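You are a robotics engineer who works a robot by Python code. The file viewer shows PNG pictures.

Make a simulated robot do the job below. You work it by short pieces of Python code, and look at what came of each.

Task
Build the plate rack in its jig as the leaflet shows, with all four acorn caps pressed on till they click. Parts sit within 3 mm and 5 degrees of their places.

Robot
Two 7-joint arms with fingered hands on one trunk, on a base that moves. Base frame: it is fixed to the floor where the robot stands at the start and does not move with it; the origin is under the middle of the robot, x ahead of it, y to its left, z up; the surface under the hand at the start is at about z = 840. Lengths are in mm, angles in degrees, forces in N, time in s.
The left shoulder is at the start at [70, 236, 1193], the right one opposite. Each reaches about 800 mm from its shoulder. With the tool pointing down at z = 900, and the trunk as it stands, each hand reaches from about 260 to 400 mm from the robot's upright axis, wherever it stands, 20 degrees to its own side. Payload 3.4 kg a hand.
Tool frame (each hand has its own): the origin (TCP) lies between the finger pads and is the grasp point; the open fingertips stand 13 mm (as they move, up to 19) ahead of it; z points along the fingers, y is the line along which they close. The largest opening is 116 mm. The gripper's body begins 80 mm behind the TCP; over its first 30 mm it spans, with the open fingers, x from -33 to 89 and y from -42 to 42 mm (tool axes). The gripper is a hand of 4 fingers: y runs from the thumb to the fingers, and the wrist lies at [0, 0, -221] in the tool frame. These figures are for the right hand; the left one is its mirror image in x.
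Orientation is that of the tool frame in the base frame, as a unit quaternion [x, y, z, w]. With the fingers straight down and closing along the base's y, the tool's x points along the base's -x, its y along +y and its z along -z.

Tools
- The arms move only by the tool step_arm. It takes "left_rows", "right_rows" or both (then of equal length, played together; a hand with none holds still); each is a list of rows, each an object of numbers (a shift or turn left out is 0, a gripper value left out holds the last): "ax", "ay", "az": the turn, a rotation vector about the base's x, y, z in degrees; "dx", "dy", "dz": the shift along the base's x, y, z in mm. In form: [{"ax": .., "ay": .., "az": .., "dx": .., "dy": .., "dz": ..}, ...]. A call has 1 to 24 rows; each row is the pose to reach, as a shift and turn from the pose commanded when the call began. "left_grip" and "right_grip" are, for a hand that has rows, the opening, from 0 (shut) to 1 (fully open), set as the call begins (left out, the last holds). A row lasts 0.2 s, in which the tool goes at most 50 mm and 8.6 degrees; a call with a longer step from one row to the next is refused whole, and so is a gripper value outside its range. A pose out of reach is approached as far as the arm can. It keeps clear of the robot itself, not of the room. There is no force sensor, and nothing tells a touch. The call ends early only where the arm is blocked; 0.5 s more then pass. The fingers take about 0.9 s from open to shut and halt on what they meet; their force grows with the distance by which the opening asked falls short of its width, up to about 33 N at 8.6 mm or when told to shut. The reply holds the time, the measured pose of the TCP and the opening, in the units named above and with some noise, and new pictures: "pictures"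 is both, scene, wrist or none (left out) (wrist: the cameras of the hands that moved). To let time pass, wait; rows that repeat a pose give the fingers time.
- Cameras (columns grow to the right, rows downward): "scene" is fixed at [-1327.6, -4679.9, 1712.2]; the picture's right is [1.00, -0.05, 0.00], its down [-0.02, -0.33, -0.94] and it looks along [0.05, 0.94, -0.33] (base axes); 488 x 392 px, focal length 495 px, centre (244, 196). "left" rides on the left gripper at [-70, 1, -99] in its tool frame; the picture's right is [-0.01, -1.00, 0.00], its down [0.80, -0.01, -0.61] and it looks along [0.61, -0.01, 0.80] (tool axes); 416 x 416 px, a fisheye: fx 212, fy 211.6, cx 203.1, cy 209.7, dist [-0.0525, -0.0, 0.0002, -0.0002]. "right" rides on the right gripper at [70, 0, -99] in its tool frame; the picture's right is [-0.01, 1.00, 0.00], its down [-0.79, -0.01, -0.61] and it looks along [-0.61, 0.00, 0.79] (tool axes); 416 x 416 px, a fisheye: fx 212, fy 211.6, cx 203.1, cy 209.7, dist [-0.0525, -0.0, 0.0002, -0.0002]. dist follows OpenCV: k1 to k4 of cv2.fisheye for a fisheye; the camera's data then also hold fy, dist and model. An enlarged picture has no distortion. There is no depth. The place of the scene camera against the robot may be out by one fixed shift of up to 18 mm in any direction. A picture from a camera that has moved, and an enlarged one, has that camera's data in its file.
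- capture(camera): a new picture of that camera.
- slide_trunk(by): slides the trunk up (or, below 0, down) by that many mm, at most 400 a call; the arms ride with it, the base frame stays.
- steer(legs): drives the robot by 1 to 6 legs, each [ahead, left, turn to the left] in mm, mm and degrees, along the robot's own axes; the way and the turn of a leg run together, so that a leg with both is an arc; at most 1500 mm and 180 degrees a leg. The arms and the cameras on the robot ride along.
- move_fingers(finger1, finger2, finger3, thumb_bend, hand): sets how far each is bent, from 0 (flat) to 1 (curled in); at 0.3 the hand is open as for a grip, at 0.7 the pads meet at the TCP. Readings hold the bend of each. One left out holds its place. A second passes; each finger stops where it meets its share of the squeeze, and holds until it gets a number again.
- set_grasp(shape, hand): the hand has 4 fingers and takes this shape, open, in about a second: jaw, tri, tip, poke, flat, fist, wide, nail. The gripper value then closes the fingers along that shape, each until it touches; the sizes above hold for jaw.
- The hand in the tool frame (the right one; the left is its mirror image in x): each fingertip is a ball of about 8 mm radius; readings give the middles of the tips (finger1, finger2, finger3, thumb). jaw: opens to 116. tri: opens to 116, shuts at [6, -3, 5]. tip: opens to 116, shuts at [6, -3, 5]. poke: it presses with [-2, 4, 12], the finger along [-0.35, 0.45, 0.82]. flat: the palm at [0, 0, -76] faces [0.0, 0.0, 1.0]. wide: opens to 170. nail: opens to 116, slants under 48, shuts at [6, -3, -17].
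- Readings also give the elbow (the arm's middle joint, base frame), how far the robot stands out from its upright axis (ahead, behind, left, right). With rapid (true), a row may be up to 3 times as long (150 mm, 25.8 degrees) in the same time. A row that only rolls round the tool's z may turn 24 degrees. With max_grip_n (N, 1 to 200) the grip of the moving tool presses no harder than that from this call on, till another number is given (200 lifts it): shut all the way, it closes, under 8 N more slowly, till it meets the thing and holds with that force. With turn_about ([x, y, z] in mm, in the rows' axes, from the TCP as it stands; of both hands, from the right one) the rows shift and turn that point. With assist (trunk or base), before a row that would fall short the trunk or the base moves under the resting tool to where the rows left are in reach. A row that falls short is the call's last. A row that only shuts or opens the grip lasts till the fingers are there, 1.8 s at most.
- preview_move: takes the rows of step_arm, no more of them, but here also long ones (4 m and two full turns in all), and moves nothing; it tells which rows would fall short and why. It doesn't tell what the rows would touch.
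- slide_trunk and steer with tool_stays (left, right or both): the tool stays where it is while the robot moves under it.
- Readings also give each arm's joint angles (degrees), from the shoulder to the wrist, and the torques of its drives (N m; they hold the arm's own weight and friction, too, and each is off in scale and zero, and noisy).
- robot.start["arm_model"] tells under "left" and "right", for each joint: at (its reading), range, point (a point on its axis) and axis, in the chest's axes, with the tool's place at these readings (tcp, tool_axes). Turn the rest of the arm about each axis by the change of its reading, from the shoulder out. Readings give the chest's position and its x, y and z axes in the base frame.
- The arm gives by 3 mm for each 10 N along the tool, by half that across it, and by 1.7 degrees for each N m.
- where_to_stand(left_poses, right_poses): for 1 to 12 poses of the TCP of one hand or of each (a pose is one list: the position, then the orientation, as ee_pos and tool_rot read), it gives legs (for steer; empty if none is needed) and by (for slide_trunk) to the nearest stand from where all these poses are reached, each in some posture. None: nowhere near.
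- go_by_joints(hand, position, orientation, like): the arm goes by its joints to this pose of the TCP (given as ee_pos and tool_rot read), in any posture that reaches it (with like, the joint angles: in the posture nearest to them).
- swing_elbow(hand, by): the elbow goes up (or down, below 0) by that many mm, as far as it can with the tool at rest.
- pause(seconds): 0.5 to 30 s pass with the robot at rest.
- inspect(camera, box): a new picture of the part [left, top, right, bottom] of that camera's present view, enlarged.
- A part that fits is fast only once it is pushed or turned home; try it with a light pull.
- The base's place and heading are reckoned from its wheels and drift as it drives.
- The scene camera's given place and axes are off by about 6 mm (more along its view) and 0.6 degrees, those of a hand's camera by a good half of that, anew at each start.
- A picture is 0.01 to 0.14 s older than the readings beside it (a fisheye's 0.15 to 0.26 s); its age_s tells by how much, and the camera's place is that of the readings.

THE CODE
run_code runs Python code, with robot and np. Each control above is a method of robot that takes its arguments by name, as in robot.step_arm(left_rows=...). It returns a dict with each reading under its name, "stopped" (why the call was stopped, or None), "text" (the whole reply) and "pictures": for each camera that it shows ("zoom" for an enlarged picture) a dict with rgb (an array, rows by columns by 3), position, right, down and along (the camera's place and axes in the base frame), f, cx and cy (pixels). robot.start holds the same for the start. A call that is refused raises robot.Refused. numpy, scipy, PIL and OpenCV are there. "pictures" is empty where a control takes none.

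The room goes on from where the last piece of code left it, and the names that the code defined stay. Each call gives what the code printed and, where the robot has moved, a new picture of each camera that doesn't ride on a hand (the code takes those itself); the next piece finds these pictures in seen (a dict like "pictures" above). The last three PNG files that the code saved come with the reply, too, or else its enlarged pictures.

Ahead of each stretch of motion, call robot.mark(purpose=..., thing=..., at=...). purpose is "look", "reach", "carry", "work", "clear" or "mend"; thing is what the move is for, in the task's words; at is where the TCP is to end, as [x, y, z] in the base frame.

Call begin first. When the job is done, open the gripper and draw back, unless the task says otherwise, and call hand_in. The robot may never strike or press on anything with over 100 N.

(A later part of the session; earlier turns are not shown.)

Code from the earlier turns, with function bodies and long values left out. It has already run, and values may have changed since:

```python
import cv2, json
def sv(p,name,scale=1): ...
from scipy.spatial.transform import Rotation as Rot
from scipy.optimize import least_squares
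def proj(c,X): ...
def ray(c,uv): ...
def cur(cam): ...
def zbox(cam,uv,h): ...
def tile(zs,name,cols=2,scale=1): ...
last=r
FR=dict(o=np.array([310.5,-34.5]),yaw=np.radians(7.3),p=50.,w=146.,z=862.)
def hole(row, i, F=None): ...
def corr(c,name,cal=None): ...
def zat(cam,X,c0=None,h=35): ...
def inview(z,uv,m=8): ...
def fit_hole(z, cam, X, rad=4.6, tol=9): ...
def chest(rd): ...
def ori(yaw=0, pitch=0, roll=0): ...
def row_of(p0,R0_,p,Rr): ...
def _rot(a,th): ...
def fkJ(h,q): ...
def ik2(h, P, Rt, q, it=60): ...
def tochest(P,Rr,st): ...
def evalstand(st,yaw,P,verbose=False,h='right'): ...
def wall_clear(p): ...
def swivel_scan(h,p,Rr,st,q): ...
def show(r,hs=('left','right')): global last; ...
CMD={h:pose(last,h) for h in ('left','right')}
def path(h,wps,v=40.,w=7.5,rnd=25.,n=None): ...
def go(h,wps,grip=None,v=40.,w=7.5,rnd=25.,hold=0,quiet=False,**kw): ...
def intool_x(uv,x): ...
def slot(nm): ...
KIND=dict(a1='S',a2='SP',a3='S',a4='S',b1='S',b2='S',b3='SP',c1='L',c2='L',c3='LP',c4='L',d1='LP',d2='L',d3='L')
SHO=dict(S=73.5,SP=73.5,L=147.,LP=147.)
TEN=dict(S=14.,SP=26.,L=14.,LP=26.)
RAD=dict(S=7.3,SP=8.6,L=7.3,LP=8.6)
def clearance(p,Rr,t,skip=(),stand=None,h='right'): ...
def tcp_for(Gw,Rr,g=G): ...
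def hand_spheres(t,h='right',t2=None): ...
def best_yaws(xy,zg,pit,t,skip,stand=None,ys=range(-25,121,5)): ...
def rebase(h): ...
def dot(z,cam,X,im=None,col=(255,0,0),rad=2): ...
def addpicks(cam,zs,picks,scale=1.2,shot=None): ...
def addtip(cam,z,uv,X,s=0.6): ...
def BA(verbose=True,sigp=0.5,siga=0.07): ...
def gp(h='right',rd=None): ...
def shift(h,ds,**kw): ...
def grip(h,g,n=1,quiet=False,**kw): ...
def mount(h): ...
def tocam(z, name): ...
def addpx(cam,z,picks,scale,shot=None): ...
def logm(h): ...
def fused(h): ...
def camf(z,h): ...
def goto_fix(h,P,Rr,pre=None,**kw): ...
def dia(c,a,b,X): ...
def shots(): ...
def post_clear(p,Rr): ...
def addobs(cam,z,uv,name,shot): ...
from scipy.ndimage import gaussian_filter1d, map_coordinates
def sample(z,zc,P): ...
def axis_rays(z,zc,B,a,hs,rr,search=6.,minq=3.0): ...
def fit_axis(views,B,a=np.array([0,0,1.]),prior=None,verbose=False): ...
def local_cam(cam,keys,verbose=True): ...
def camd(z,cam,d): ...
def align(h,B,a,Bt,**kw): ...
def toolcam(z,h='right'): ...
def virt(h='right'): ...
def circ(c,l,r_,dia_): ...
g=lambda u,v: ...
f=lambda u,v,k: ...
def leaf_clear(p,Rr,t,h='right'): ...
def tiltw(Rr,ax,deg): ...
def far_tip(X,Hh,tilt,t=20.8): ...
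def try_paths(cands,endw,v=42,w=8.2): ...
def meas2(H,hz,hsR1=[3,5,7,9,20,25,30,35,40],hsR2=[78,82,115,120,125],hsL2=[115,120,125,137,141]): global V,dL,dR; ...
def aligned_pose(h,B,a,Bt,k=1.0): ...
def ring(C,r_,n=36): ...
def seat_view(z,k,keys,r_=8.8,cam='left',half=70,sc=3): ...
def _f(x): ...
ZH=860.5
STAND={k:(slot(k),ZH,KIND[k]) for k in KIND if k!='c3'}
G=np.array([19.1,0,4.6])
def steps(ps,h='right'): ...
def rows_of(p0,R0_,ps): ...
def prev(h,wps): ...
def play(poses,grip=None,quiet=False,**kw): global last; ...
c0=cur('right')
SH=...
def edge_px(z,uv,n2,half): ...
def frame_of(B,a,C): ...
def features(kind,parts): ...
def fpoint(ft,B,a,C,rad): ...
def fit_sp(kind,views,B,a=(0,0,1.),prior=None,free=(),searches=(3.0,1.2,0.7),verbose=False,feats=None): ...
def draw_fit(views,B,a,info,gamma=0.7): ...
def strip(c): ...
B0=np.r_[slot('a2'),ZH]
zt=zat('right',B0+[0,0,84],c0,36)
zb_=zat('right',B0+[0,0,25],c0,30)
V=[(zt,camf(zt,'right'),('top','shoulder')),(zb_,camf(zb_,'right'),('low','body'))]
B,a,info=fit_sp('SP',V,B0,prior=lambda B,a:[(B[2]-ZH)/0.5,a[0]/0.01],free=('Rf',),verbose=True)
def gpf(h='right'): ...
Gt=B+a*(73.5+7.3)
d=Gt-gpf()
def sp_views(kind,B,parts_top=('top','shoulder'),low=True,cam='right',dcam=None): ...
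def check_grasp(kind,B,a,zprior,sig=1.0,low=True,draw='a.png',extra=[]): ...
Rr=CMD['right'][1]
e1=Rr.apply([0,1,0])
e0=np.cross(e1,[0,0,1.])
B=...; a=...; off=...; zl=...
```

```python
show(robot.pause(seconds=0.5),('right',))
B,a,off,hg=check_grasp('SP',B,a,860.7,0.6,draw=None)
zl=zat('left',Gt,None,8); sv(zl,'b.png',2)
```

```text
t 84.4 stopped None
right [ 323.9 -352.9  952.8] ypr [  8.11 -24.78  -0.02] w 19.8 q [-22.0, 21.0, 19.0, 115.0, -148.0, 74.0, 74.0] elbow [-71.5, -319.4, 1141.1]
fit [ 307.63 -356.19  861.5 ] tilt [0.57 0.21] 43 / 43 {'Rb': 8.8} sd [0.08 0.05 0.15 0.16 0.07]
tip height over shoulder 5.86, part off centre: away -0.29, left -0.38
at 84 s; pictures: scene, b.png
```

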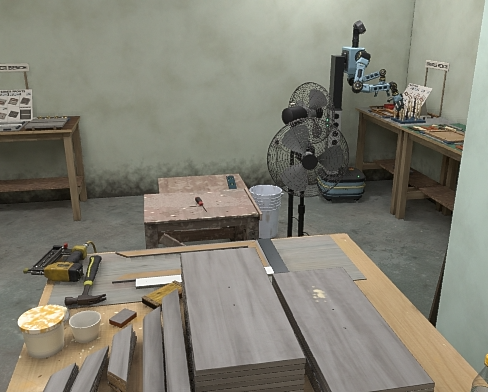

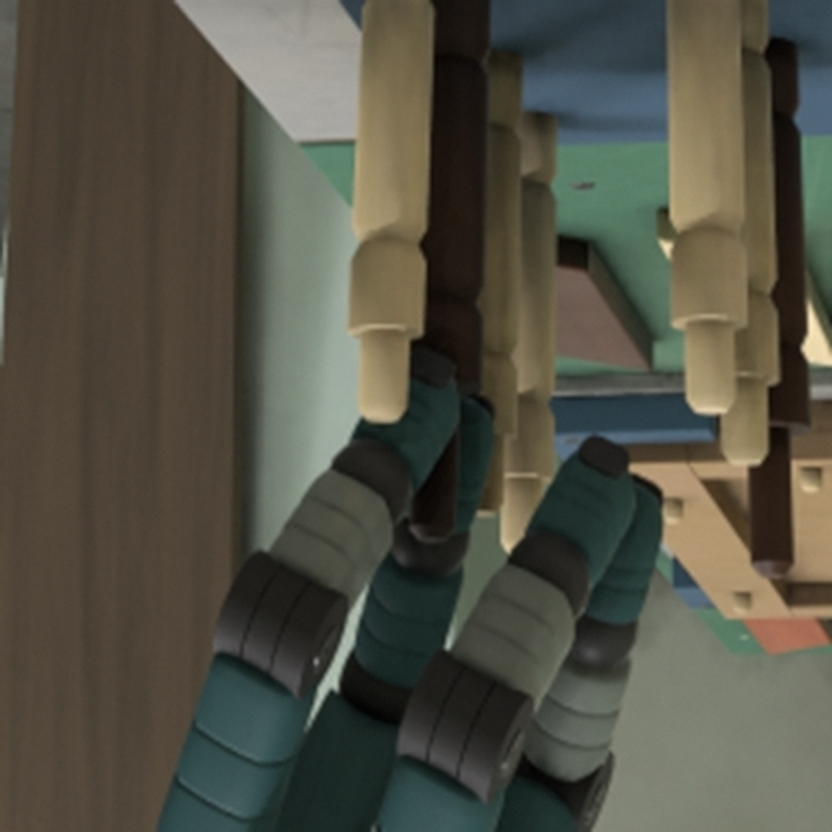

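```python
def settle():
    global last; last=robot.pause(seconds=0.5); return last
r=shift('right',[[0,0,1.9]],v=10,quiet=True)
r=grip('right',0.0,max_grip_n=4)
robot.mark(purpose='carry',thing='short dark post',at=(CMD['right'][0]+[0,0,22]).round().tolist())
r=shift('right',[[0,0,22]],v=10); settle()
def in_hand(kind,Bg,ag=(0,0,1.),draw='a.png',extra=[],dcam=None,cam_extra=[],verbose=True):
    """fit the held part; the pinch point must lie near its axis"""
    V=sp_views(kind,Bg,parts_top=[f for f in features(kind,('top','shoulder')) if not (f[0]=='s' and f[2]=='Rt' and kind in 'SL')],dcam=dcam)+cam_extra
    pf,Rr,dp=fused('right'); g=pf+Rr.apply(G)+(0 if dcam is None else dcam-dp)
    B,a,info=fit_sp(kind,V,Bg,ag,prior=lambda B,a:[((g-B)@a-SH[kind]['L']-7.5)/1.5],searches=(4,1.5,0.7),verbose=verbose)
    hg=(g-B)@a; off=B+a*hg-g; e1=Rr.apply([0,1,0]); e0=np.cross(e1,[0,0,1.])
    if verbose: print('held: tip height %.2f, away %.2f, left %.2f'%(hg-SH[kind]['L'],off@e0,off@e1),'low edge pts',info['low'])
    if draw: tile(draw_fit(V,B,a,info)+extra,draw,scale=1.2)
    return B,a,info
B1,a1_,info=in_hand('SP',B+[0,0,22],a)
```

```text
t 86.3 stopped None
right [ 323.6 -353.7  955.8] ypr [  8.11 -24.78  -0.02] w 1.9 q [-22.0, 21.0, 19.0, 115.0, -147.0, 74.0, 74.0] elbow [-69.6, -319.0, 1138.5]
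  meas-cmd [-0.23 -0.27 -0.71] [-0.05  0.21  0.1 ] tips [[19.2, 13.6, 4.7], [-18.5, 7.5, 5.3], [-19.9, -5.7, 4.6], [19.4, -10.2, 4.4]]
t 87.4 stopped None
right [ 323.  -354.5  977.1] ypr [  8.11 -24.78  -0.02] w 2.3 q [-22.0, 22.0, 20.0, 119.0, -146.0, 78.0, 76.0] elbow [-70.5, -323.2, 1140.1]
  meas-cmd [-0.83 -1.07 -1.41] [-0.05  0.21  0.1 ] tips [[18.9, 12.1, 4.3], [-18.6, 6.9, 3.5], [-19.0, -4.4, 3.8], [19.1, -8.6, 4.1]]
fit [ 307.63 -357.97  883.83] tilt [0.21 1.78] 43 / 43 {'Rb': 8.8} sd [0.09 0.05 0.16 0.16 0.07]
held: tip height 7.93, away -0.18, left 0.97 low edge pts 9
at 88 s; pictures: scene, a.png
```

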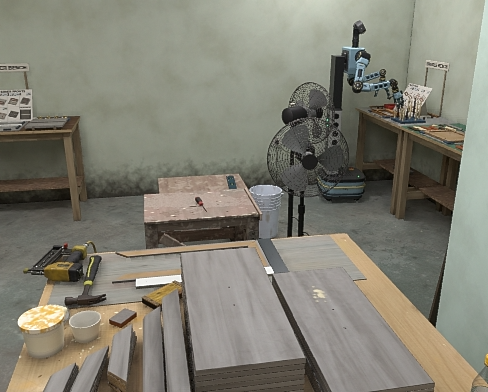

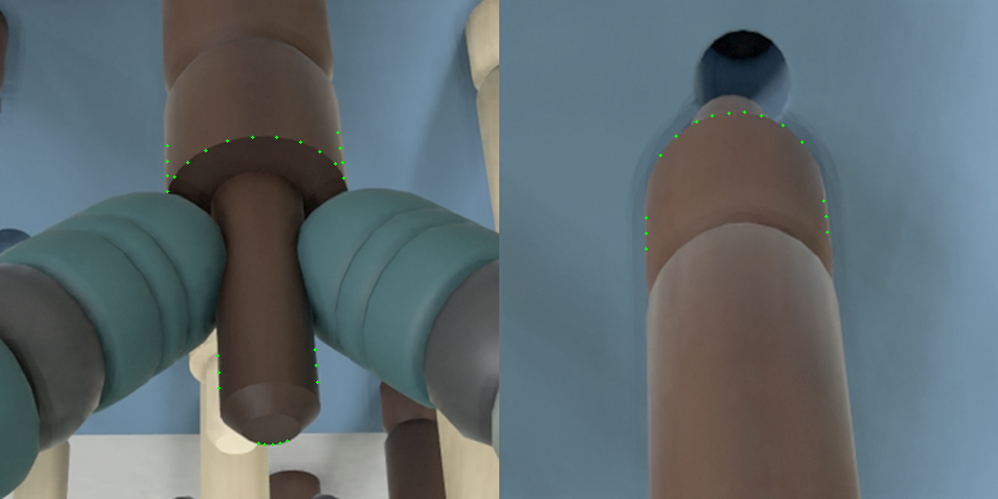

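```python
del STAND['a2']
def held(B,a,h='right'):
    pf,Rr,_=fused(h); return Rr.inv().apply(B-pf),Rr.inv().apply(a)
def pose_for(Bt,yaw,pit,Bh,ah):
    """tool pose that stands the held part upright with its lower shoulder at Bt"""
    R0_=ori(yaw,pit); aw=R0_.apply(ah); Rr=Rot.from_rotvec(np.cross(aw,[0,0,1.]))*R0_
    return np.asarray(Bt,float)-Rr.apply(Bh),Rr
def part_clear(p,Rr,Bh,ah,kind,skip=()):
    s=SH[kind]; pts=p+Rr.apply(Bh+np.outer(np.linspace(-14,s['L']+s['T'],25),ah)); best=(99,None)
    for k,(xy,z0,kd) in STAND.items():
        if k in skip: continue
        d=(np.hypot(np.maximum(np.linalg.norm(pts[:,:2]-xy,axis=1)-RAD[kd],0),np.maximum(pts[:,2]-(z0+SHO[kd]+TEN[kd]),0))-s['Rc']).min()
        if d<best[0]: best=(round(float(d),1),k)
    return best
Bh,ah=held(B1,a1_); H=hole(0,0)
for yw in (8,25):
    W=[pose_for([280,-352,905],8,-25,Bh,ah),pose_for([262,-300,912],yw,-25,Bh,ah),pose_for(H+[0,-10,42],yw,-25,Bh,ah),pose_for(H+[0,0,20],yw,-25,Bh,ah)]
    ps=path('right',W,v=35,rnd=25); print(len(ps),min(part_clear(*q,Bh,ah,'SP') for q in ps),min(clearance(*q,11) for q in ps),[round(float((q[0]+q[1].apply(Bh))[2]-14)) for q in ps],prev('right',ps+[pose_for(H,yw,-25,Bh,ah)]))
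```

```text
8 (20.4, 'a1') (34.1, 'a1') [880, 892, 896, 897, 897, 896, 884, 874] every row is in reach
9 (20.1, 'a1') (33.8, 'a1') [880, 892, 895, 897, 897, 897, 895, 883, 874] every row is in reach
at 88 s; pictures: scene
```

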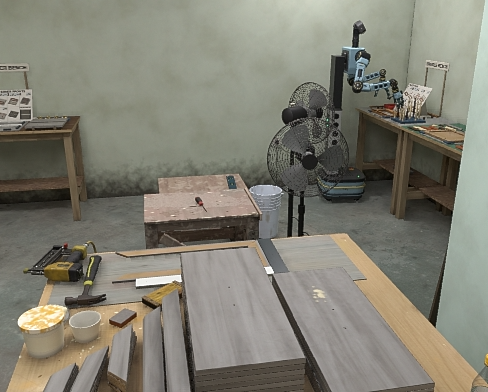

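```python
yw=8
W=[pose_for([280,-352,905],8,-25,Bh,ah),pose_for([262,-300,912],yw,-25,Bh,ah),pose_for(H+[0,-10,42],yw,-25,Bh,ah),pose_for(H+[0,0,20],yw,-25,Bh,ah)]
robot.mark(purpose='carry',thing='short dark post',at=W[-1][0].round().tolist())
r=go('right',W,v=32,rnd=25); settle()
dR=local_cam('right',[(0,0),(0,1),(0,2)]); dL=local_cam('left',[(0,0),(0,1)])
B2,a2_,info=in_hand('SP',H+[0,0,20],dcam=dR,draw='a.png'); print('right only',B2-H)
zl=zat('left',H+[0,0,45],None,12); VL=[(zl,camd(zl,'left',dL),('low','body','shoulder'))]
B3,a3_,info=in_hand('SP',B2,a2_,dcam=dR,cam_extra=VL,draw='b.png'); print('both',B3-H)
print(axis_rays(zl,VL[0][1],B2,a2_,[2,4,6,8,20,30,40,50],(7.5,9.5),2)[0][:3],[round(x[1],2) for x in axis_rays(zl,VL[0][1],B2,a2_,[2,4,6,8,20,30,40,50],(7.5,9.5),2)])
```

```text
t 90.3 stopped None
right [ 280.2 -188.6  981.6] ypr [  7.31 -25.26   2.01] w 2.3 q [-25.0, 39.0, -15.0, 135.0, -164.0, 73.0, 120.0] elbow [-61.2, -378.5, 1174.8]
  meas-cmd [-1.85  0.16  0.13] [ 0.11 -0.02  0.16] tips [[18.7, 11.1, 5.0], [-18.6, 6.9, 3.5], [-19.0, -4.4, 3.8], [19.1, -8.6, 4.1]]
right hole offsets [array([-0.41,  0.39]), array([-0.39,  0.39])]
left hole offsets [array([-0.9 ,  2.82])]
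fit [ 265.42 -186.65  887.79] tilt [ 0.32 -2.06] 43 / 43 {'Rb': 8.8} sd [0.09 0.05 0.17 0.16 0.07]
held: tip height 8.18, away -0.37, left 0.41 low edge pts 9
right only [-1.1   2.93 20.05]
fit [ 265.84 -186.55  887.  ] tilt [ 0.57 -2.  ] 64 / 89 {'Rb': 8.6} sd [0.05 0.05 0.06 0.1  0.07]
held: tip height 8.98, away 0.42, left 0.47 low edge pts 9
both [-0.68  3.04 19.26]
(2, np.float64(0.9000000000002686), np.float64(8.800000000000125)) [np.float64(0.9), np.float64(0.9), np.float64(0.95), np.float64(0.85), np.float64(0.85), np.float64(0.6), np.float64(0.5), np.float64(0.55)]
at 91 s; pictures: scene, a.png, b.png
```

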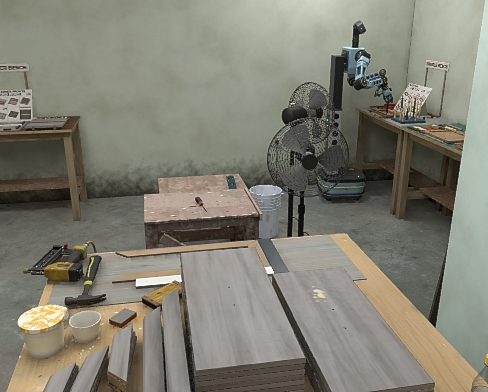

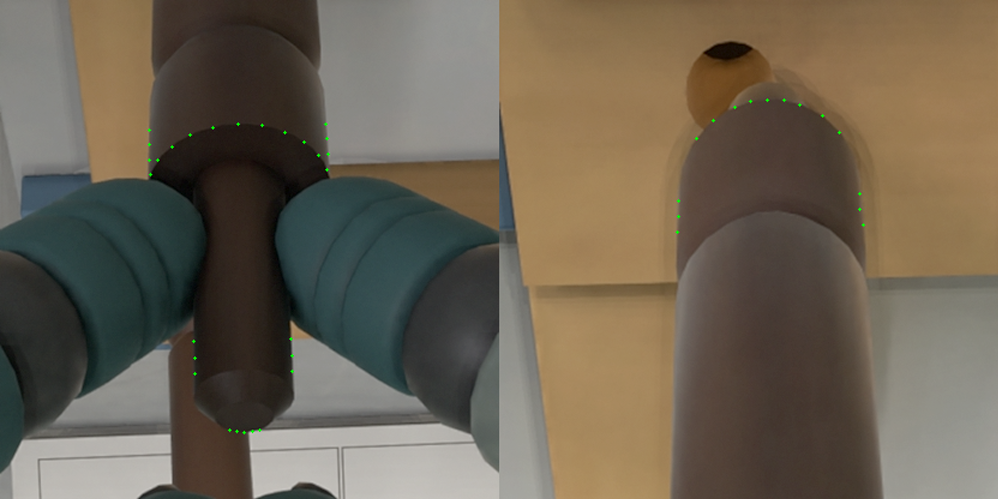

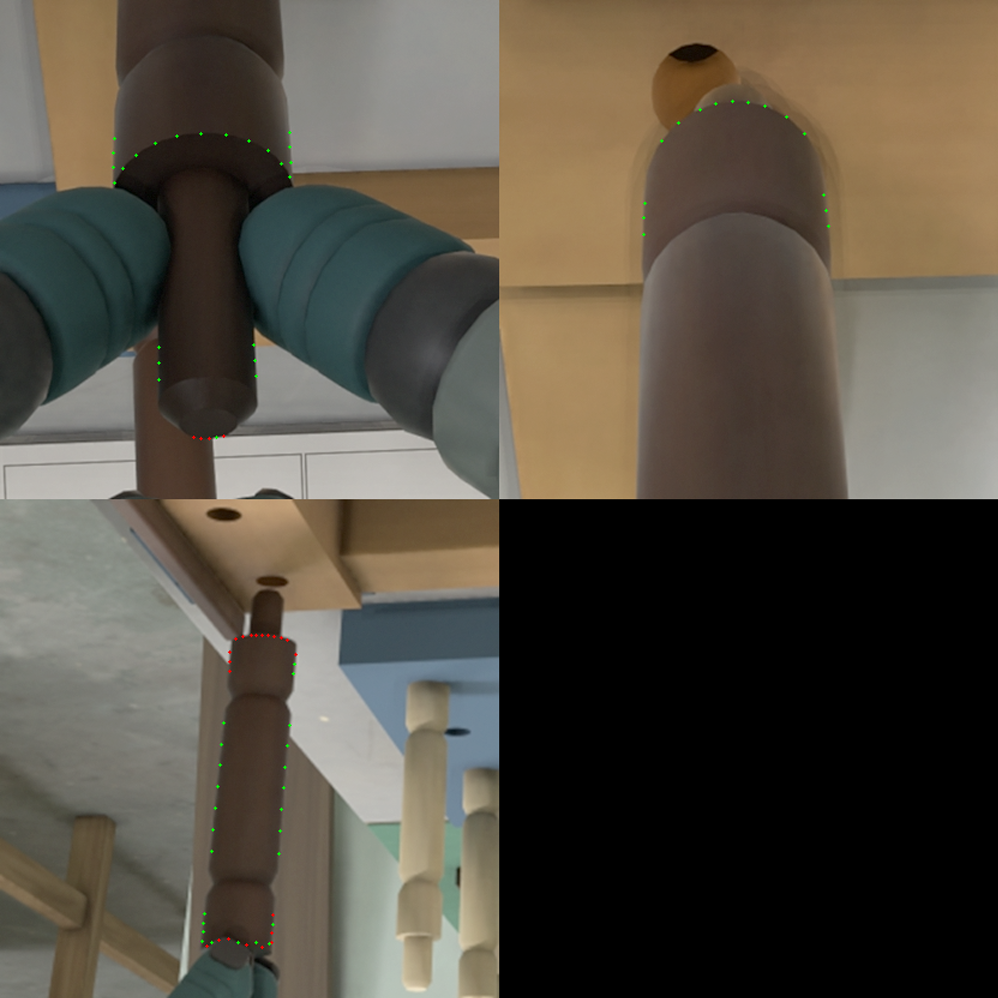

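```python
cl=VL[0][1]; g2=lambda u,v: (np.array([u,v-499.2])+.5)/1.2-.5
print('hole seen at',proj(cl,H)*1.2+[0,499],'F1',proj(cl,hole(0,1))*1.2+[0,499])
def rim_h(z,zc,B,a,h0,R_,phs=(-30,-15,0,15,30),se=3):
    C=np.asarray(zc['position']); out=[]
    for ph in phs:
        P,tg=fpoint(('c',h0,'R',ph),B,a,C,{'R':R_}); uv=proj(zc,P); dv=proj(zc,P+a)-uv; n2=dv/np.linalg.norm(dv)
        e=edge_px(z,uv,n2,se*np.linalg.norm(dv))
        if e is not None: out.append(h0+(e[0]-uv)@n2/np.linalg.norm(dv))
    return np.round(out,2)
Bx=B2+[0.85,0,0]
print('low rim',rim_h(zl,cl,Bx,a2_,0,8.8),'tip',rim_h(zl,cl,Bx,a2_,-14,2.6,(0,)),'shoulder',rim_h(zl,cl,Bx,a2_,73.5,8.8,(-75,-60,60,75)))
Hb=hole(1,0); dLb=local_cam('left',[(1,1),(1,2)])
zz=[zat('left',Hb+[0,0,h],None,10) for h in (15,120)]
tile([dot(z,'left',np.array([Hb+[0,0,h]-dLb for h in (0,13,134,147.3)]),rad=1) for z in zz]+[zl['rgb']],'a.png',scale=1.5)
zs_=robot.inspect(camera='scene',box=[384,97,408,121])['pictures']['zoom']; sv(zs_,'b.png',2)
```

```text
hole seen at [271.73 580.78] F1 [223.64 514.48]
low rim [-1.34 -1.66 -1.74 -1.82 -1.42] tip [-15.52] shoulder [76.09 76.07 73.41 73.22]
left hole offsets [array([-1.09,  2.5 ]), array([-1.15,  2.34])]
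at 91 s; pictures: a.png, b.png
```

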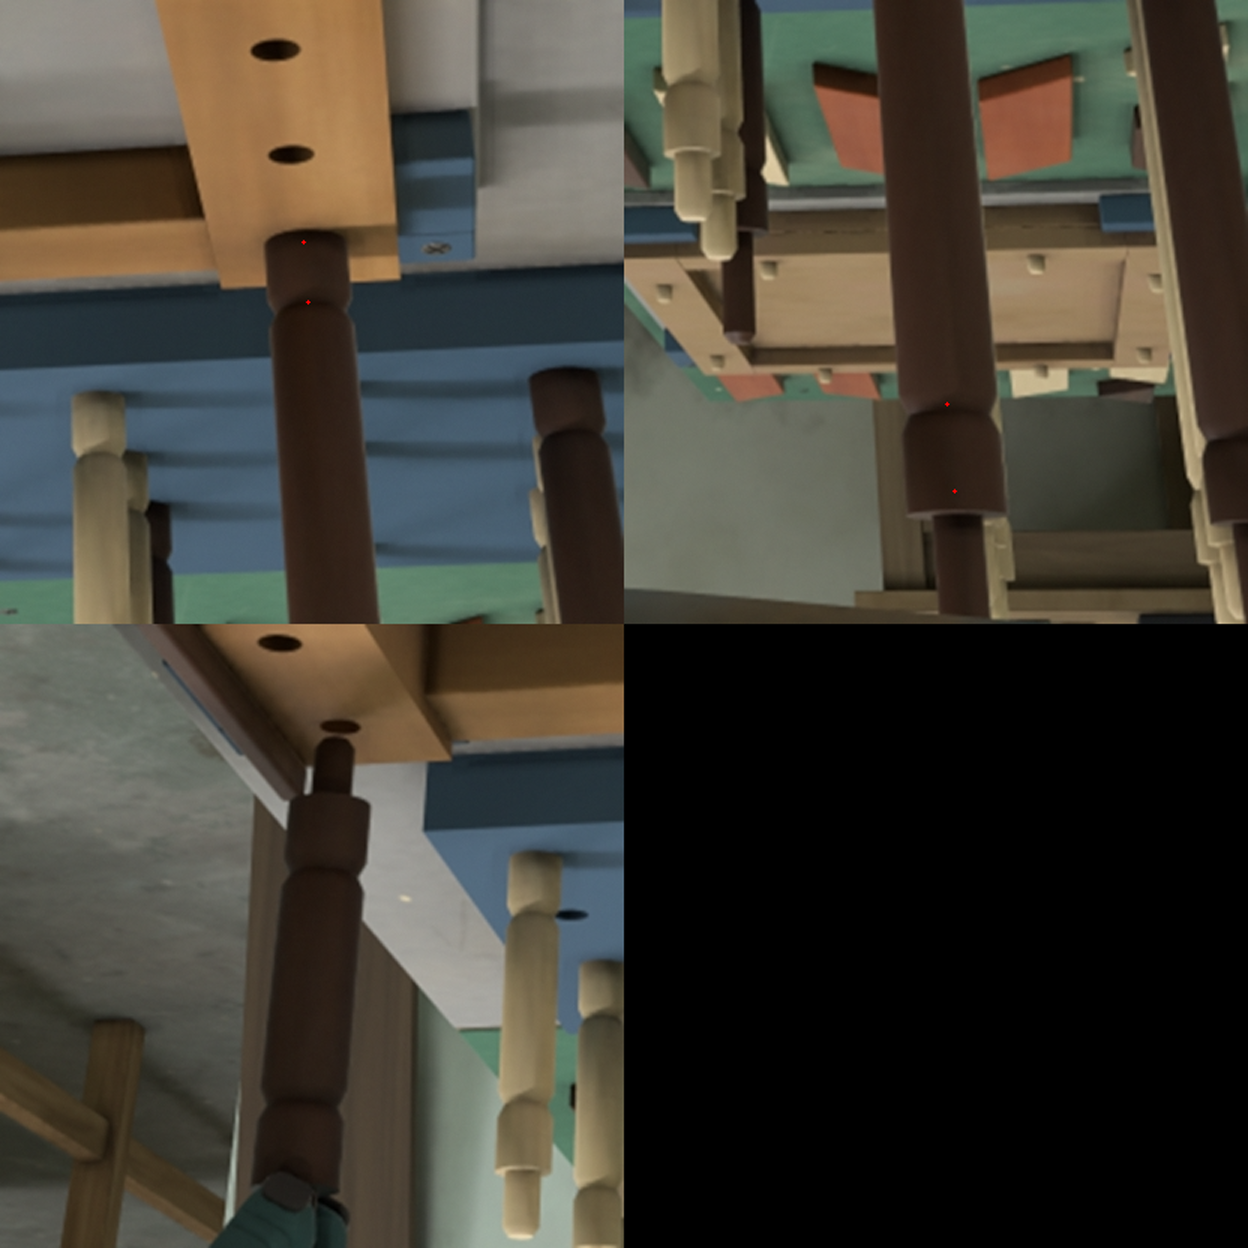

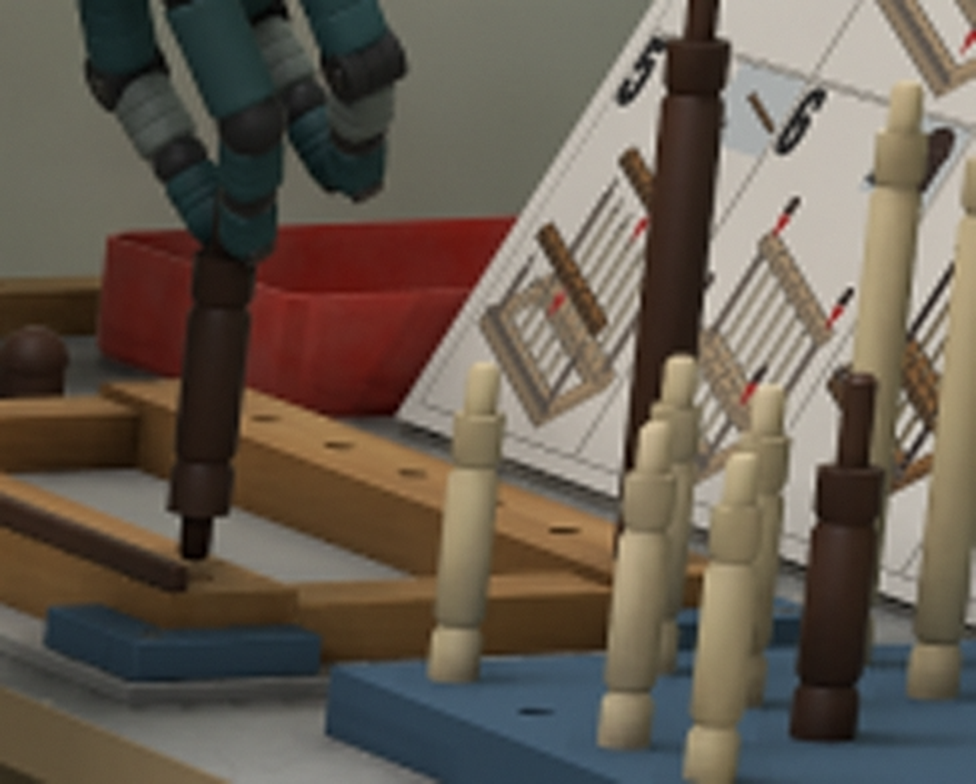

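```python
SH['SP'].update(L=75.,T=26.5,Rc=8.92,Rt=4.46); SH['LP'].update(L=150.,T=26.5,Rc=8.92,Rt=4.46); SH['S'].update(L=75.,Rt=4.46,Rc=7.2); SH['L'].update(L=150.,Rt=4.46,Rc=7.2)
VR=sp_views('SP',B2,dcam=dR)
VL=[(zl,camd(zl,'left',dL),[f for f in features('SP',('low','body','shoulder')) if not (f[0]=='c' and f[1]>10)])]
pf,Rr,dp=fused('right'); g=pf+Rr.apply(G)+dR-dp
for T_ in (26,26.5,27):
    SH['SP']['T']=T_
    Bq,aq,info=fit_sp('SP',VR+VL,B2+[0.8,0,-1.6],a2_,free=('Rc','Rt','Rf','Rl'),searches=(1.2,0.7),verbose=True); hg=(g-Bq)@aq; print(T_,Bq-H,'tip h',hg-75,'away',(Bq+aq*hg-g)@np.cross(Rr.apply([0,1,0]),[0,0,1]),'cost',np.sum(np.log1p(info['e']**2/2)).round(1))
```

```text
fit [ 266.34 -186.44  886.19] tilt [-0.2  -2.12] 80 / 80 {'Rc': 8.83, 'Rt': 4.41, 'Rf': 2.78, 'Rl': 8.86, 'Rb': 8.59} sd [0.05 0.04 0.05 0.11 0.07]
26 [-0.18  3.14 18.45] tip h 8.282679708590578 away -0.19181462758584983 cost 13.1
fit [ 266.35 -186.44  886.18] tilt [-0.21 -2.13] 80 / 80 {'Rc': 8.81, 'Rt': 4.41, 'Rf': 2.01, 'Rl': 8.86, 'Rb': 8.59} sd [0.05 0.04 0.05 0.1  0.07]
26.5 [-0.17  3.14 18.44] tip h 8.295626849466103 away -0.20386632276447608 cost 12.7
fit [ 266.35 -186.45  886.17] tilt [-0.21 -2.12] 80 / 80 {'Rc': 8.82, 'Rt': 4.4, 'Rf': 1.21, 'Rl': 8.85, 'Rb': 8.59} sd [0.05 0.04 0.05 0.1  0.07]
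27 [-0.17  3.14 18.43] tip h 8.307943670638224 away -0.19277625275296395 cost 12.1
at 91 s; pictures: 773_zoom.png, 774_zoom.png
```

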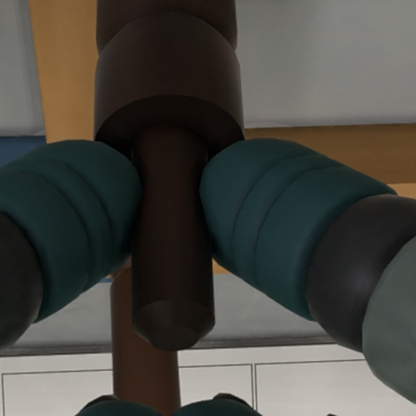

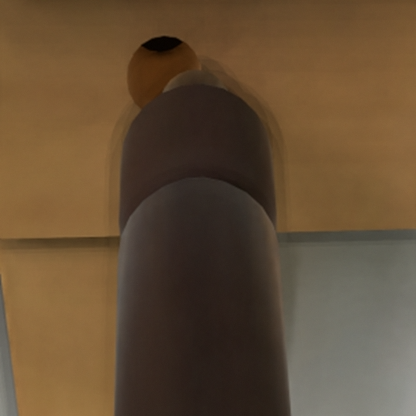

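```python
for k in ('SP','LP'): SH[k].update(T=26.,Rc=8.83,Rt=4.41,Rf=2.75,Rl=8.86)
for k in ('S','L'): SH[k].update(Rt=4.41,Rf=2.75,Rc=7.1)
SHO.update(S=75.,SP=75.,L=150.,LP=150.); ZH=858.
for k in STAND:
    if isinstance(k,str): STAND[k]=(slot(k),ZH,KIND[k])
def near_keys(key,n=2):
    ks=[(key[0],i) for i in range(7) if i!=key[1] and (key[0],i) not in STAND]
    return sorted(ks,key=lambda k:abs(k[1]-key[1]))[:n]
def at_hole(kind,key,Bg,ag=(0,0,1.),left=True,draw='a.png'):
    H=hole(*key); dR=local_cam('right',near_keys(key),False)
    B,a,info=in_hand(kind,Bg,ag,dcam=dR,draw=None if left else draw); tip=B-14*a-H
    print(' right only: tip',tip,'tilt',np.degrees(a[:2]),'dR',dR[:2])
    if left:
        dL=local_cam('left',near_keys(key),False); zl=zat('left',B+[0,0,20],None,12)
        VL=[(zl,camd(zl,'left',dL),[f for f in features(kind,('low','body')) if f[1]<62])]
        B,a,info=in_hand(kind,B,a,dcam=dR,cam_extra=VL,draw=draw,verbose=False); print(' with left: tip',B-14*a-H,'tilt',np.degrees(a[:2]),info['inl'],'/',info['n'])
    return B,a
p1,R1_=aligned_pose('right',Bq,aq,H+[0,0,16.5])
r=go('right',[(p1,R1_)],v=6); settle()
B,a=at_hole('SP',(0,0),H+[0,0,16.5])
```

```text
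t 91.6 stopped None
right [ 282.3 -187.5  978.8] ypr [  8.23 -24.89  -0.06] w 1.4 q [-18.0, 49.0, -24.0, 135.0, -164.0, 73.0, 130.0] elbow [-33.3, -411.9, 1197.3]
  meas-cmd [-0.26  0.86 -0.71] [ 0.33 -0.1   0.21] tips [[19.4, 11.9, 4.0], [-18.6, 6.9, 3.5], [-19.0, -4.4, 3.8], [19.4, -8.7, 5.1]]
fit [ 266.88 -188.51  882.78] tilt [ 0.05 -0.21] 43 / 43 {'Rb': 8.83} sd [0.09 0.05 0.17 0.16 0.07]
held: tip height 8.22, away -0.17, left 0.40 low edge pts 9
 right only: tip [0.35 1.13 1.04] tilt [ 0.05 -0.21] dR [-0.1   0.96]
 with left: tip [0.06 1.07 1.92] tilt [-0.26 -0.25] 69 / 72
at 92 s; pictures: scene, a.png
```

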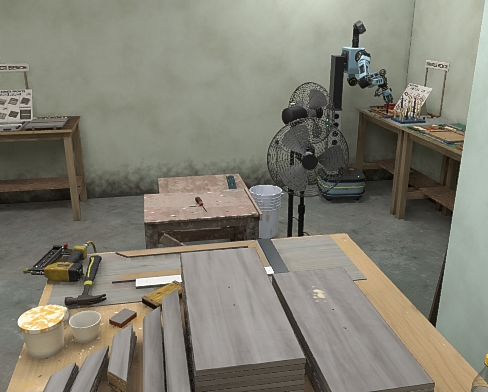

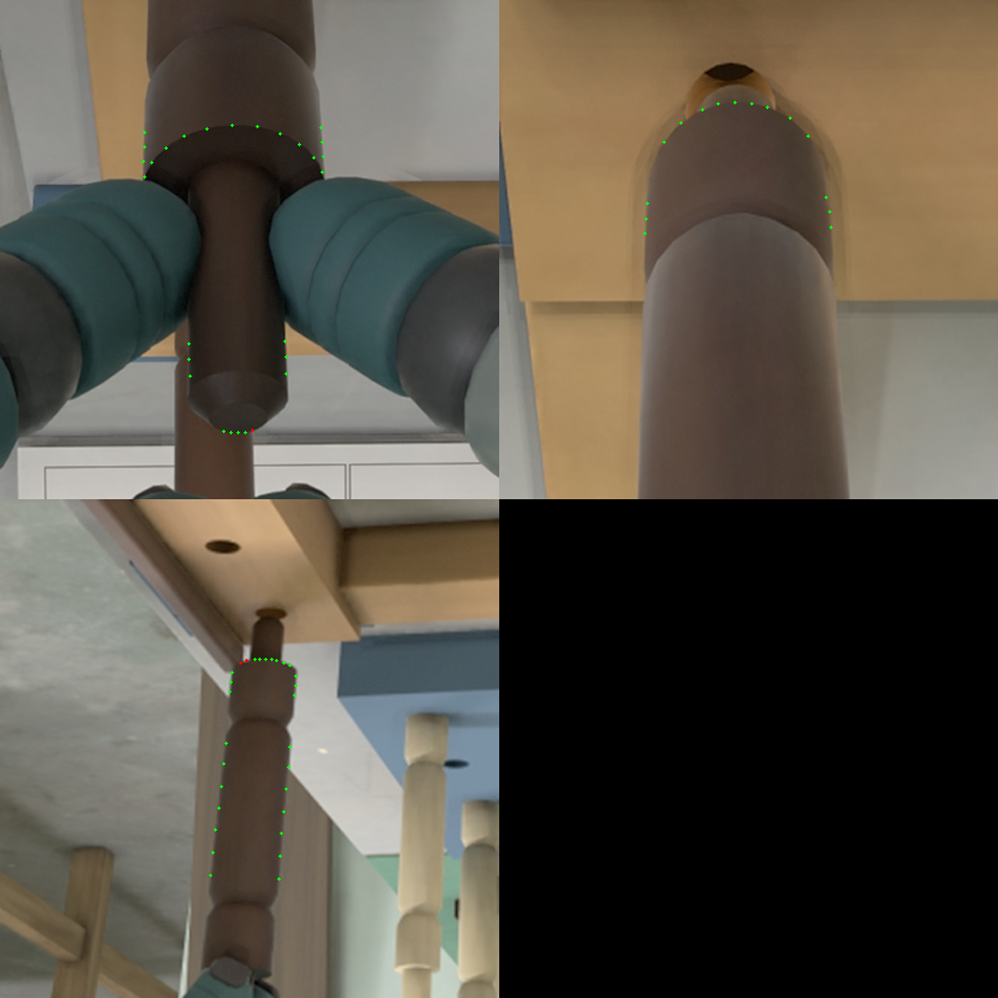

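```python
def local_cam3(cam,keys,verbose=False):
    c0=cur(cam); R_=[]
    for k in keys:
        X=hole(*k); uv=proj(corr(c0,cam),X)
        if np.hypot(uv[0]-c0['cx'],uv[1]-c0['cy'])>212 or not inview(c0,uv,3): continue
        z=zbox(cam,uv,22)
        if not inview(z,proj(corr(z,cam),X),15): continue
        f_=fit_hole(z,cam,X)
        if f_ is not None and 8.5<f_[2]<9.7: R_.append((X,corr(z,cam),f_[0],z['f']))
    d0=fused(cam)[2]
    if not R_: return d0
    def f(d):
        e=[]
        for X,zc,uv,f_ in R_:
            v=X-zc['position']-d; D=np.linalg.norm(v); e+=list((v/D-ray(zc,uv))*D/np.hypot(0.07,0.3*D/f_))
        return np.r_[e,(d-d0)/[1.5,1.5,0.6]]
    s=least_squares(f,d0,loss='soft_l1',f_scale=2)
    if verbose: print(cam,len(R_),'holes, offset',s.x,'fused',d0)
    return s.x
print(local_cam3('right',[(0,1),(0,2),(0,3),(1,1),(1,2),(1,3)],True))
robot.mark(purpose='work',thing='short dark post into the front right hole',at=(CMD['right'][0]-[0,1,16]).round().tolist())
p,Rr=CMD['right']; p=p+[-0.15,-1.05,0]
r=play({'right':[(p,Rr),(p,Rr),(p-[0,0,2.5],Rr),(p-[0,0,6.5],Rr)]}); settle()
B,a=at_hole('SP',(0,0),H+[0,0,9.5])
```

```text
right 4 holes, offset [-0.51  0.41  1.16] fused [-0.13  0.27  0.32]
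[-0.51  0.41  1.16]
t 93.4 stopped None
right [ 282.1 -189.6  971.6] ypr [  8.26 -24.77  -0.17] w 1.4 q [-16.0, 52.0, -28.0, 134.0, -164.0, 70.0, 134.0] elbow [-24.3, -417.9, 1204.0]
  meas-cmd [-0.31 -0.19 -1.41] [0.21 0.   0.19] tips [[19.4, 11.9, 4.0], [-18.6, 6.9, 3.5], [-19.0, -4.4, 3.8], [19.4, -8.7, 5.1]]
fit [ 266.33 -189.89  875.73] tilt [ 0.01 -0.33] 42 / 43 {'Rb': 8.83} sd [0.09 0.05 0.17 0.16 0.08]
held: tip height 8.25, away -0.21, left 0.57 low edge pts 8
 right only: tip [-0.19 -0.23 -6.01] tilt [ 0.01 -0.33] dR [-0.4   0.53]
 with left: tip [-0.06 -0.18 -6.02] tilt [-0.08 -0.39] 69 / 72
at 94 s; pictures: scene, a.png
```

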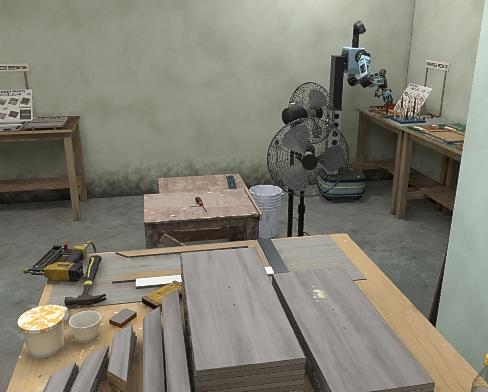

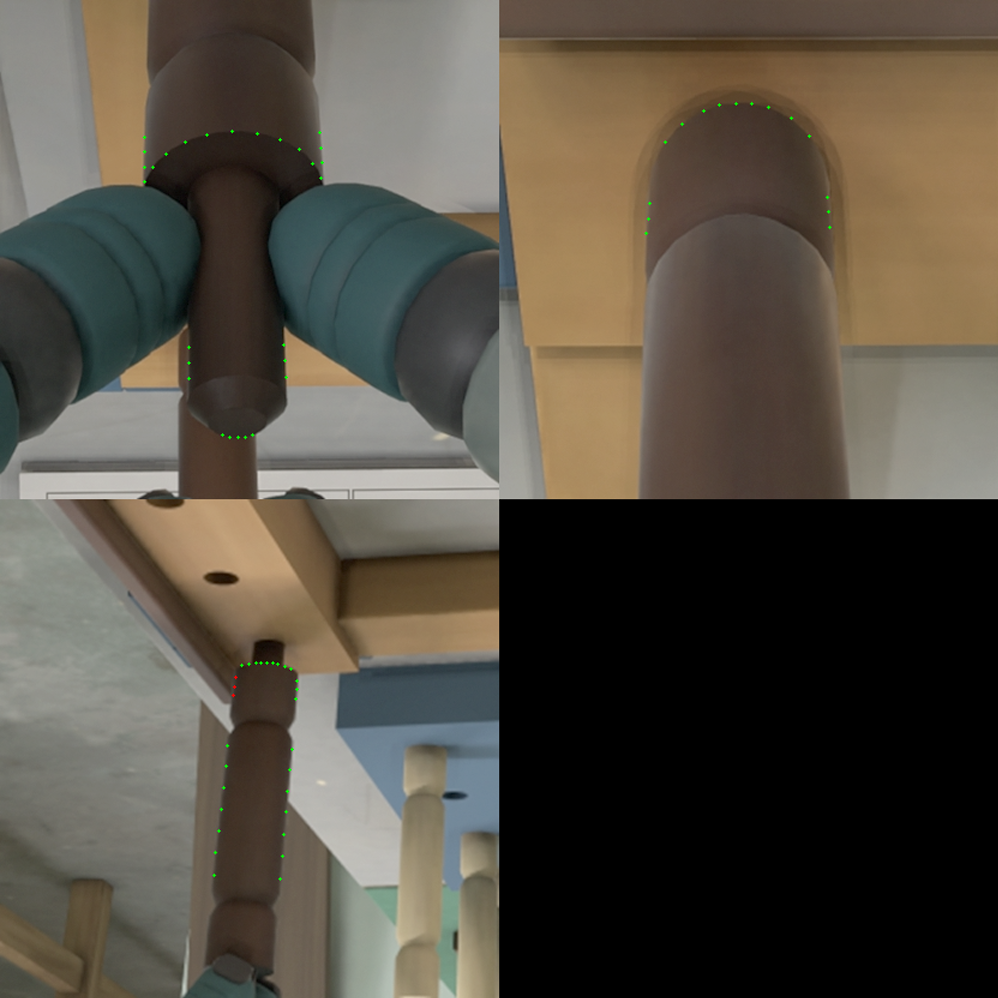

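```python
OPEN=0.17
def seat_and_release(kind,key,B):
    d=B[2]-FR['z']+0.8
    shift('right',[[0,0,-d]],v=6,quiet=True)
    robot.mark(purpose='clear',thing={'SP':'short dark post','LP':'long dark post','S':'short spindle','L':'long spindle'}[kind],at=(CMD['right'][0]+[0,0,40]).round().tolist())
    grip('right',OPEN,quiet=True,max_grip_n=200); STAND[key]=(hole(*key)[:2],FR['z'],kind)
NAME={'SP':'short dark post','LP':'long dark post','S':'short spindle','L':'long spindle'}
HT={'SP':8.0,'LP':8.0,'S':7.0,'L':7.0}
OFFP=np.array([0.7,0.5,1.2])   # commanded minus reached, typical
def plan_pick(k,yaw,pit=-25,zc=None,via=None):
    kind=KIND[k]; Rg=ori(yaw,pit); Ga=np.r_[slot(k),ZH+SH[kind]['L']+HT[kind]]; Pg=tcp_for(Ga,Rg,G)+OFFP
    p,Rr=CMD['right']; best=None
    for zc_ in ([zc] if zc else np.arange(max(p[2],Pg[2])+34,1140,8)):
        W=[(np.r_[p[:2],zc_],Rr)]+([(np.r_[via,zc_],Rg)] if via is not None else [])+[(np.r_[Pg[:2],zc_],Rg),(Pg,Rg)]
        ps=path('right',W,v=40,rnd=min(22,zc_-max(p[2],Pg[2])-20))
        dn=[(ps[i][0]*(1-t)+ps[i+1][0]*t,ps[i][1]) for i in range(len(ps)-1) for t in (0,.33,.66)]
        cs=[clearance(*q,17.8) for q in dn]; far=[c[0] for c,q in zip(cs,dn) if np.linalg.norm(q[0][:2]-p[:2])>6 and np.linalg.norm(q[0][:2]-Pg[:2])>6]
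        best=ps
        if min(far)>9: break
    print('pick',k,'rows',len(best),'travel z',round(zc_),'clear on the way',min(far),'at ends',min(cs),'|',prev('right',best)[:160])
    return best
seat_and_release('SP',(0,0),B)
print(best_yaws(slot('b3'),ZH+83,-25,17.8,['b3'],ys=range(-10,60,10)))
ps=plan_pick('b3',8)
```

```text
[(-10, 9.7), (0, 10.2), (10, 12.4), (20, 15.4), (30, 11.5), (40, 10.1), (50, 9.3)]
pick b3 rows 11 travel z 1014 clear on the way 20.3 at ends (2.9, (0, 0)) | every row is in reach
at 96 s; pictures: scene
```

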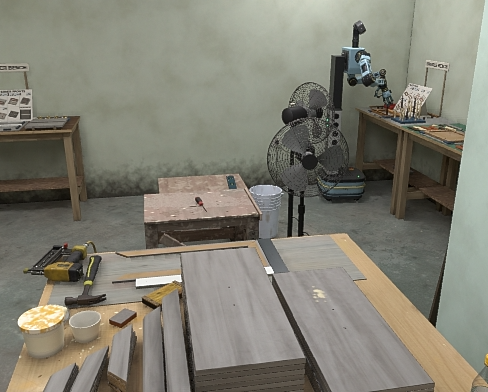

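```python
def grasp_check(k,B=None,a=(0,0,1.),draw='a.png'):
    kind=KIND[k]; B=np.r_[slot(k),ZH] if B is None else B
    V=sp_views(kind,B); B,a,info=fit_sp(kind,V,B,a,prior=lambda B,a:[(B[2]-ZH)/1.0,a[0]/0.015,a[1]/0.015],searches=(3.5,1.3,0.7),verbose=True)
    pf,Rr,_=fused('right'); tp_=np.array(last['right_fingertips']); g=pf+Rr.apply(G); hg=(g-B)@a; off=B+a*hg-g
    e1=Rr.apply([0,1,0]); e0=np.cross(e1,[0,0,1.]); err=np.array([off@e0,off@e1,SH[kind]['L']+HT[kind]-hg])
    print(' to go (away, left, up)',err)
    if draw: tile(draw_fit(V,B,a,info),draw,scale=1.2)
    return B,a,err,err[0]*e0+err[1]*e1+[0,0,err[2]],info
def reach(k,ps):
    robot.mark(purpose='reach',thing=NAME[KIND[k]],at=ps[-1][0].round().tolist())
    r=play({'right':ps}); settle(); return grasp_check(k)
B,a,err,dv,info=reach('b3',ps)
sv(zat('left',hole(0,0)+[0,0,40],None,12),'b.png',1.5)
```

```text
t 98.7 stopped None
right [ 390.5 -397.8  953.3] ypr [  8.23 -24.89  -0.06] w 19.2 q [-5.0, 68.0, -20.0, 98.0, -122.0, 46.0, 100.0] elbow [18.8, -460.5, 1266.1]
  meas-cmd [-0.43 -2.36 -1.14] [-0.07  0.1   0.21] tips [[18.3, 18.2, 5.3], [-18.8, 18.6, 5.5], [-18.8, -18.1, 4.9], [18.5, -17.6, 4.3]]
fit [ 374.53 -398.22  859.93] tilt [-0.13 -0.01] 41 / 42 {'Rb': 8.83} sd [0.08 0.05 0.16 0.16 0.07]
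 to go (away, left, up) [-0.71  0.5   2.01]
at 99 s; pictures: scene, a.png, b.png
```

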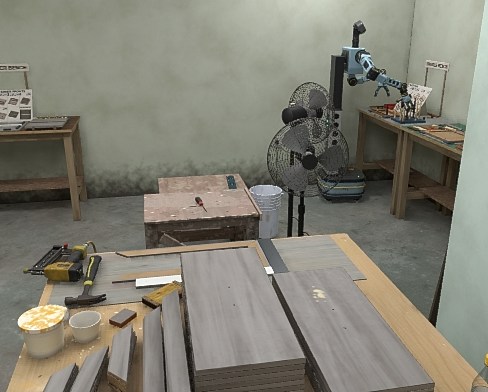

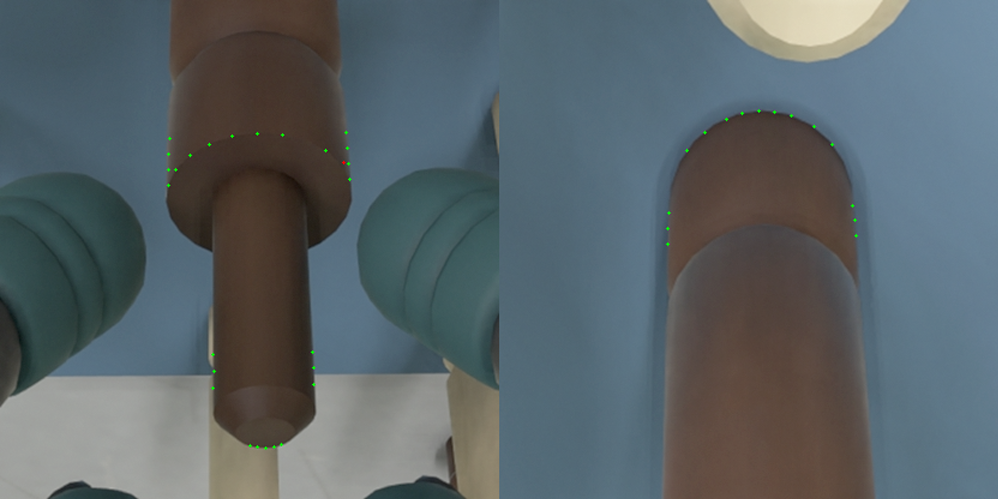

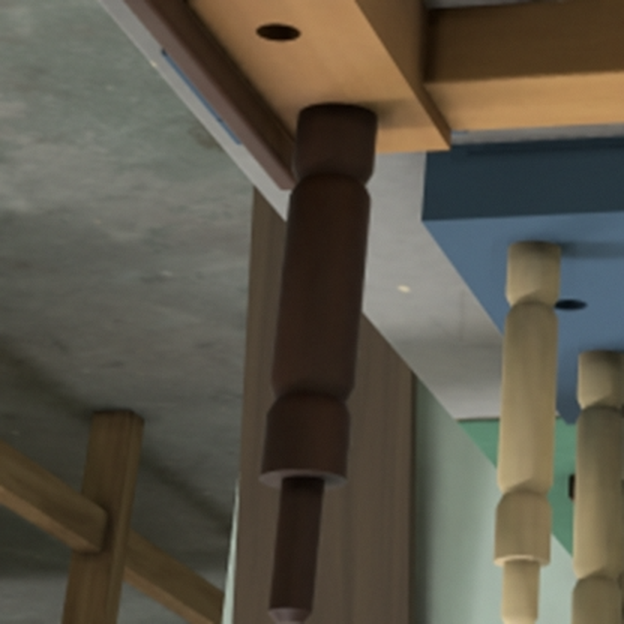

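```python
ZH=859.3
def take(k,B,a,dv,err,force=4):
    kind=KIND[k]
    if abs(err[0])>0.5 or abs(err[1])>0.8 or not(-1.3<err[2]<0.5):
        shift('right',[dv],v=10,quiet=True)
    grip('right',0.0,n=2,max_grip_n=force,quiet=True)
    robot.mark(purpose='carry',thing=NAME[kind],at=(CMD['right'][0]+[0,0,22]).round().tolist())
    r=shift('right',[[0,0,22]],v=10); settle(); del STAND[k]
    B1,a1,info=in_hand(kind,B+[0,0,22],a); return B1,a1
def nominal_hold(kind,B,a):
    """in-hand pose with the sideways lean taken as relaxed"""
    Bh,ah=held(B,a); top=Bh+ah*(SH[kind]['L']+8); ah=ah*[1,0.3,1]; ah/=np.linalg.norm(ah); return top-ah*(SH[kind]['L']+8),ah
def plan_place(kind,key,Bh,ah,yaw,pit=-25,via=None,hz=19,need=12):
    H=hole(*key); p,Rr=CMD['right']; Pe,Re=pose_for(H+[0,0,hz],yaw,pit,Bh,ah); Pe=Pe+OFFP; B0=p+Rr.apply(Bh)
    for zc in np.arange(max(B0[2]+8,FR['z']+45),1090,8):
        W=[(p+[0,0,zc-B0[2]],Rr)]
        if via is not None: W+=[pose_for(np.r_[v_[:2],zc],v_[2],pit,Bh,ah) for v_ in via]
        W+=[(Pe+[0,0,zc-H[2]-hz],Re),(Pe,Re)]
        ps=path('right',W,v=38,w=7,rnd=25)
        dn=[(ps[i][0]*(1-t)+ps[i+1][0]*t,ps[i][1]) for i in range(len(ps)-1) for t in (0,.33,.66)]
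        far=[q for q in dn if np.linalg.norm(q[0][:2]-p[:2])>5 and np.linalg.norm(q[0][:2]-Pe[:2])>5]
        c1=min(part_clear(*q,Bh,ah,kind) for q in far); c2=min(clearance(*q,11) for q in far)
        if c1[0]>need and c2[0]>8: break
    Pd=Pe-[0,0,hz]
    print('place',key,'rows',len(ps),'travel z',round(zc),'part',c1,'hand',c2,'at the hole',clearance(Pd,Re,11),clearance(Pd,Re,17.8),'leaflet',min(leaf_clear(*q,17.8) for q in ps+[(Pd,Re)]),steps(ps),'|',prev('right',ps[-23:]+[(Pd,Re)])[:170])
    return ps
B1,a1_=take('b3',B,a,dv,err)
Bh,ah=nominal_hold('SP',B1,a1_)
for yw in (30,55): ps=plan_place('SP',(0,6),Bh,ah,yw,via=[(325,-330,15),(300,-150,30)])
```

```text
t 102.8 stopped None
right [ 390.6 -395.5  977.8] ypr [  8.23 -24.67  -0.04] w 1.9 q [-6.0, 71.0, -17.0, 102.0, -120.0, 47.0, 102.0] elbow [17.2, -471.8, 1286.2]
  meas-cmd [ 0.45 -0.45 -0.65] [-0.08  0.32  0.21] tips [[19.0, 11.1, 5.0], [-19.1, 6.2, 3.7], [-18.7, -6.1, 4.1], [19.3, -9.9, 5.3]]
fit [ 375.04 -399.57  882.41] tilt [-0.01  1.26] 43 / 43 {'Rb': 8.83} sd [0.09 0.05 0.16 0.16 0.07]
held: tip height 7.98, away 0.22, left 0.36 low edge pts 9
place (0, 6) rows 21 travel z 985 part (17.9, 'a1') hand (56.1, 'c2') at the hole (99, None) (99, None) leaflet 180.9 (np.float64(37.8), np.float64(3.1)) | every row is in reach
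place (0, 6) rows 22 travel z 985 part (18.3, 'a1') hand (54.8, 'c2') at the hole (99, None) (99, None) leaflet 180.5 (np.float64(36.2), np.float64(3.4)) | every row is in reach
at 103 s; pictures: scene, a.png
```

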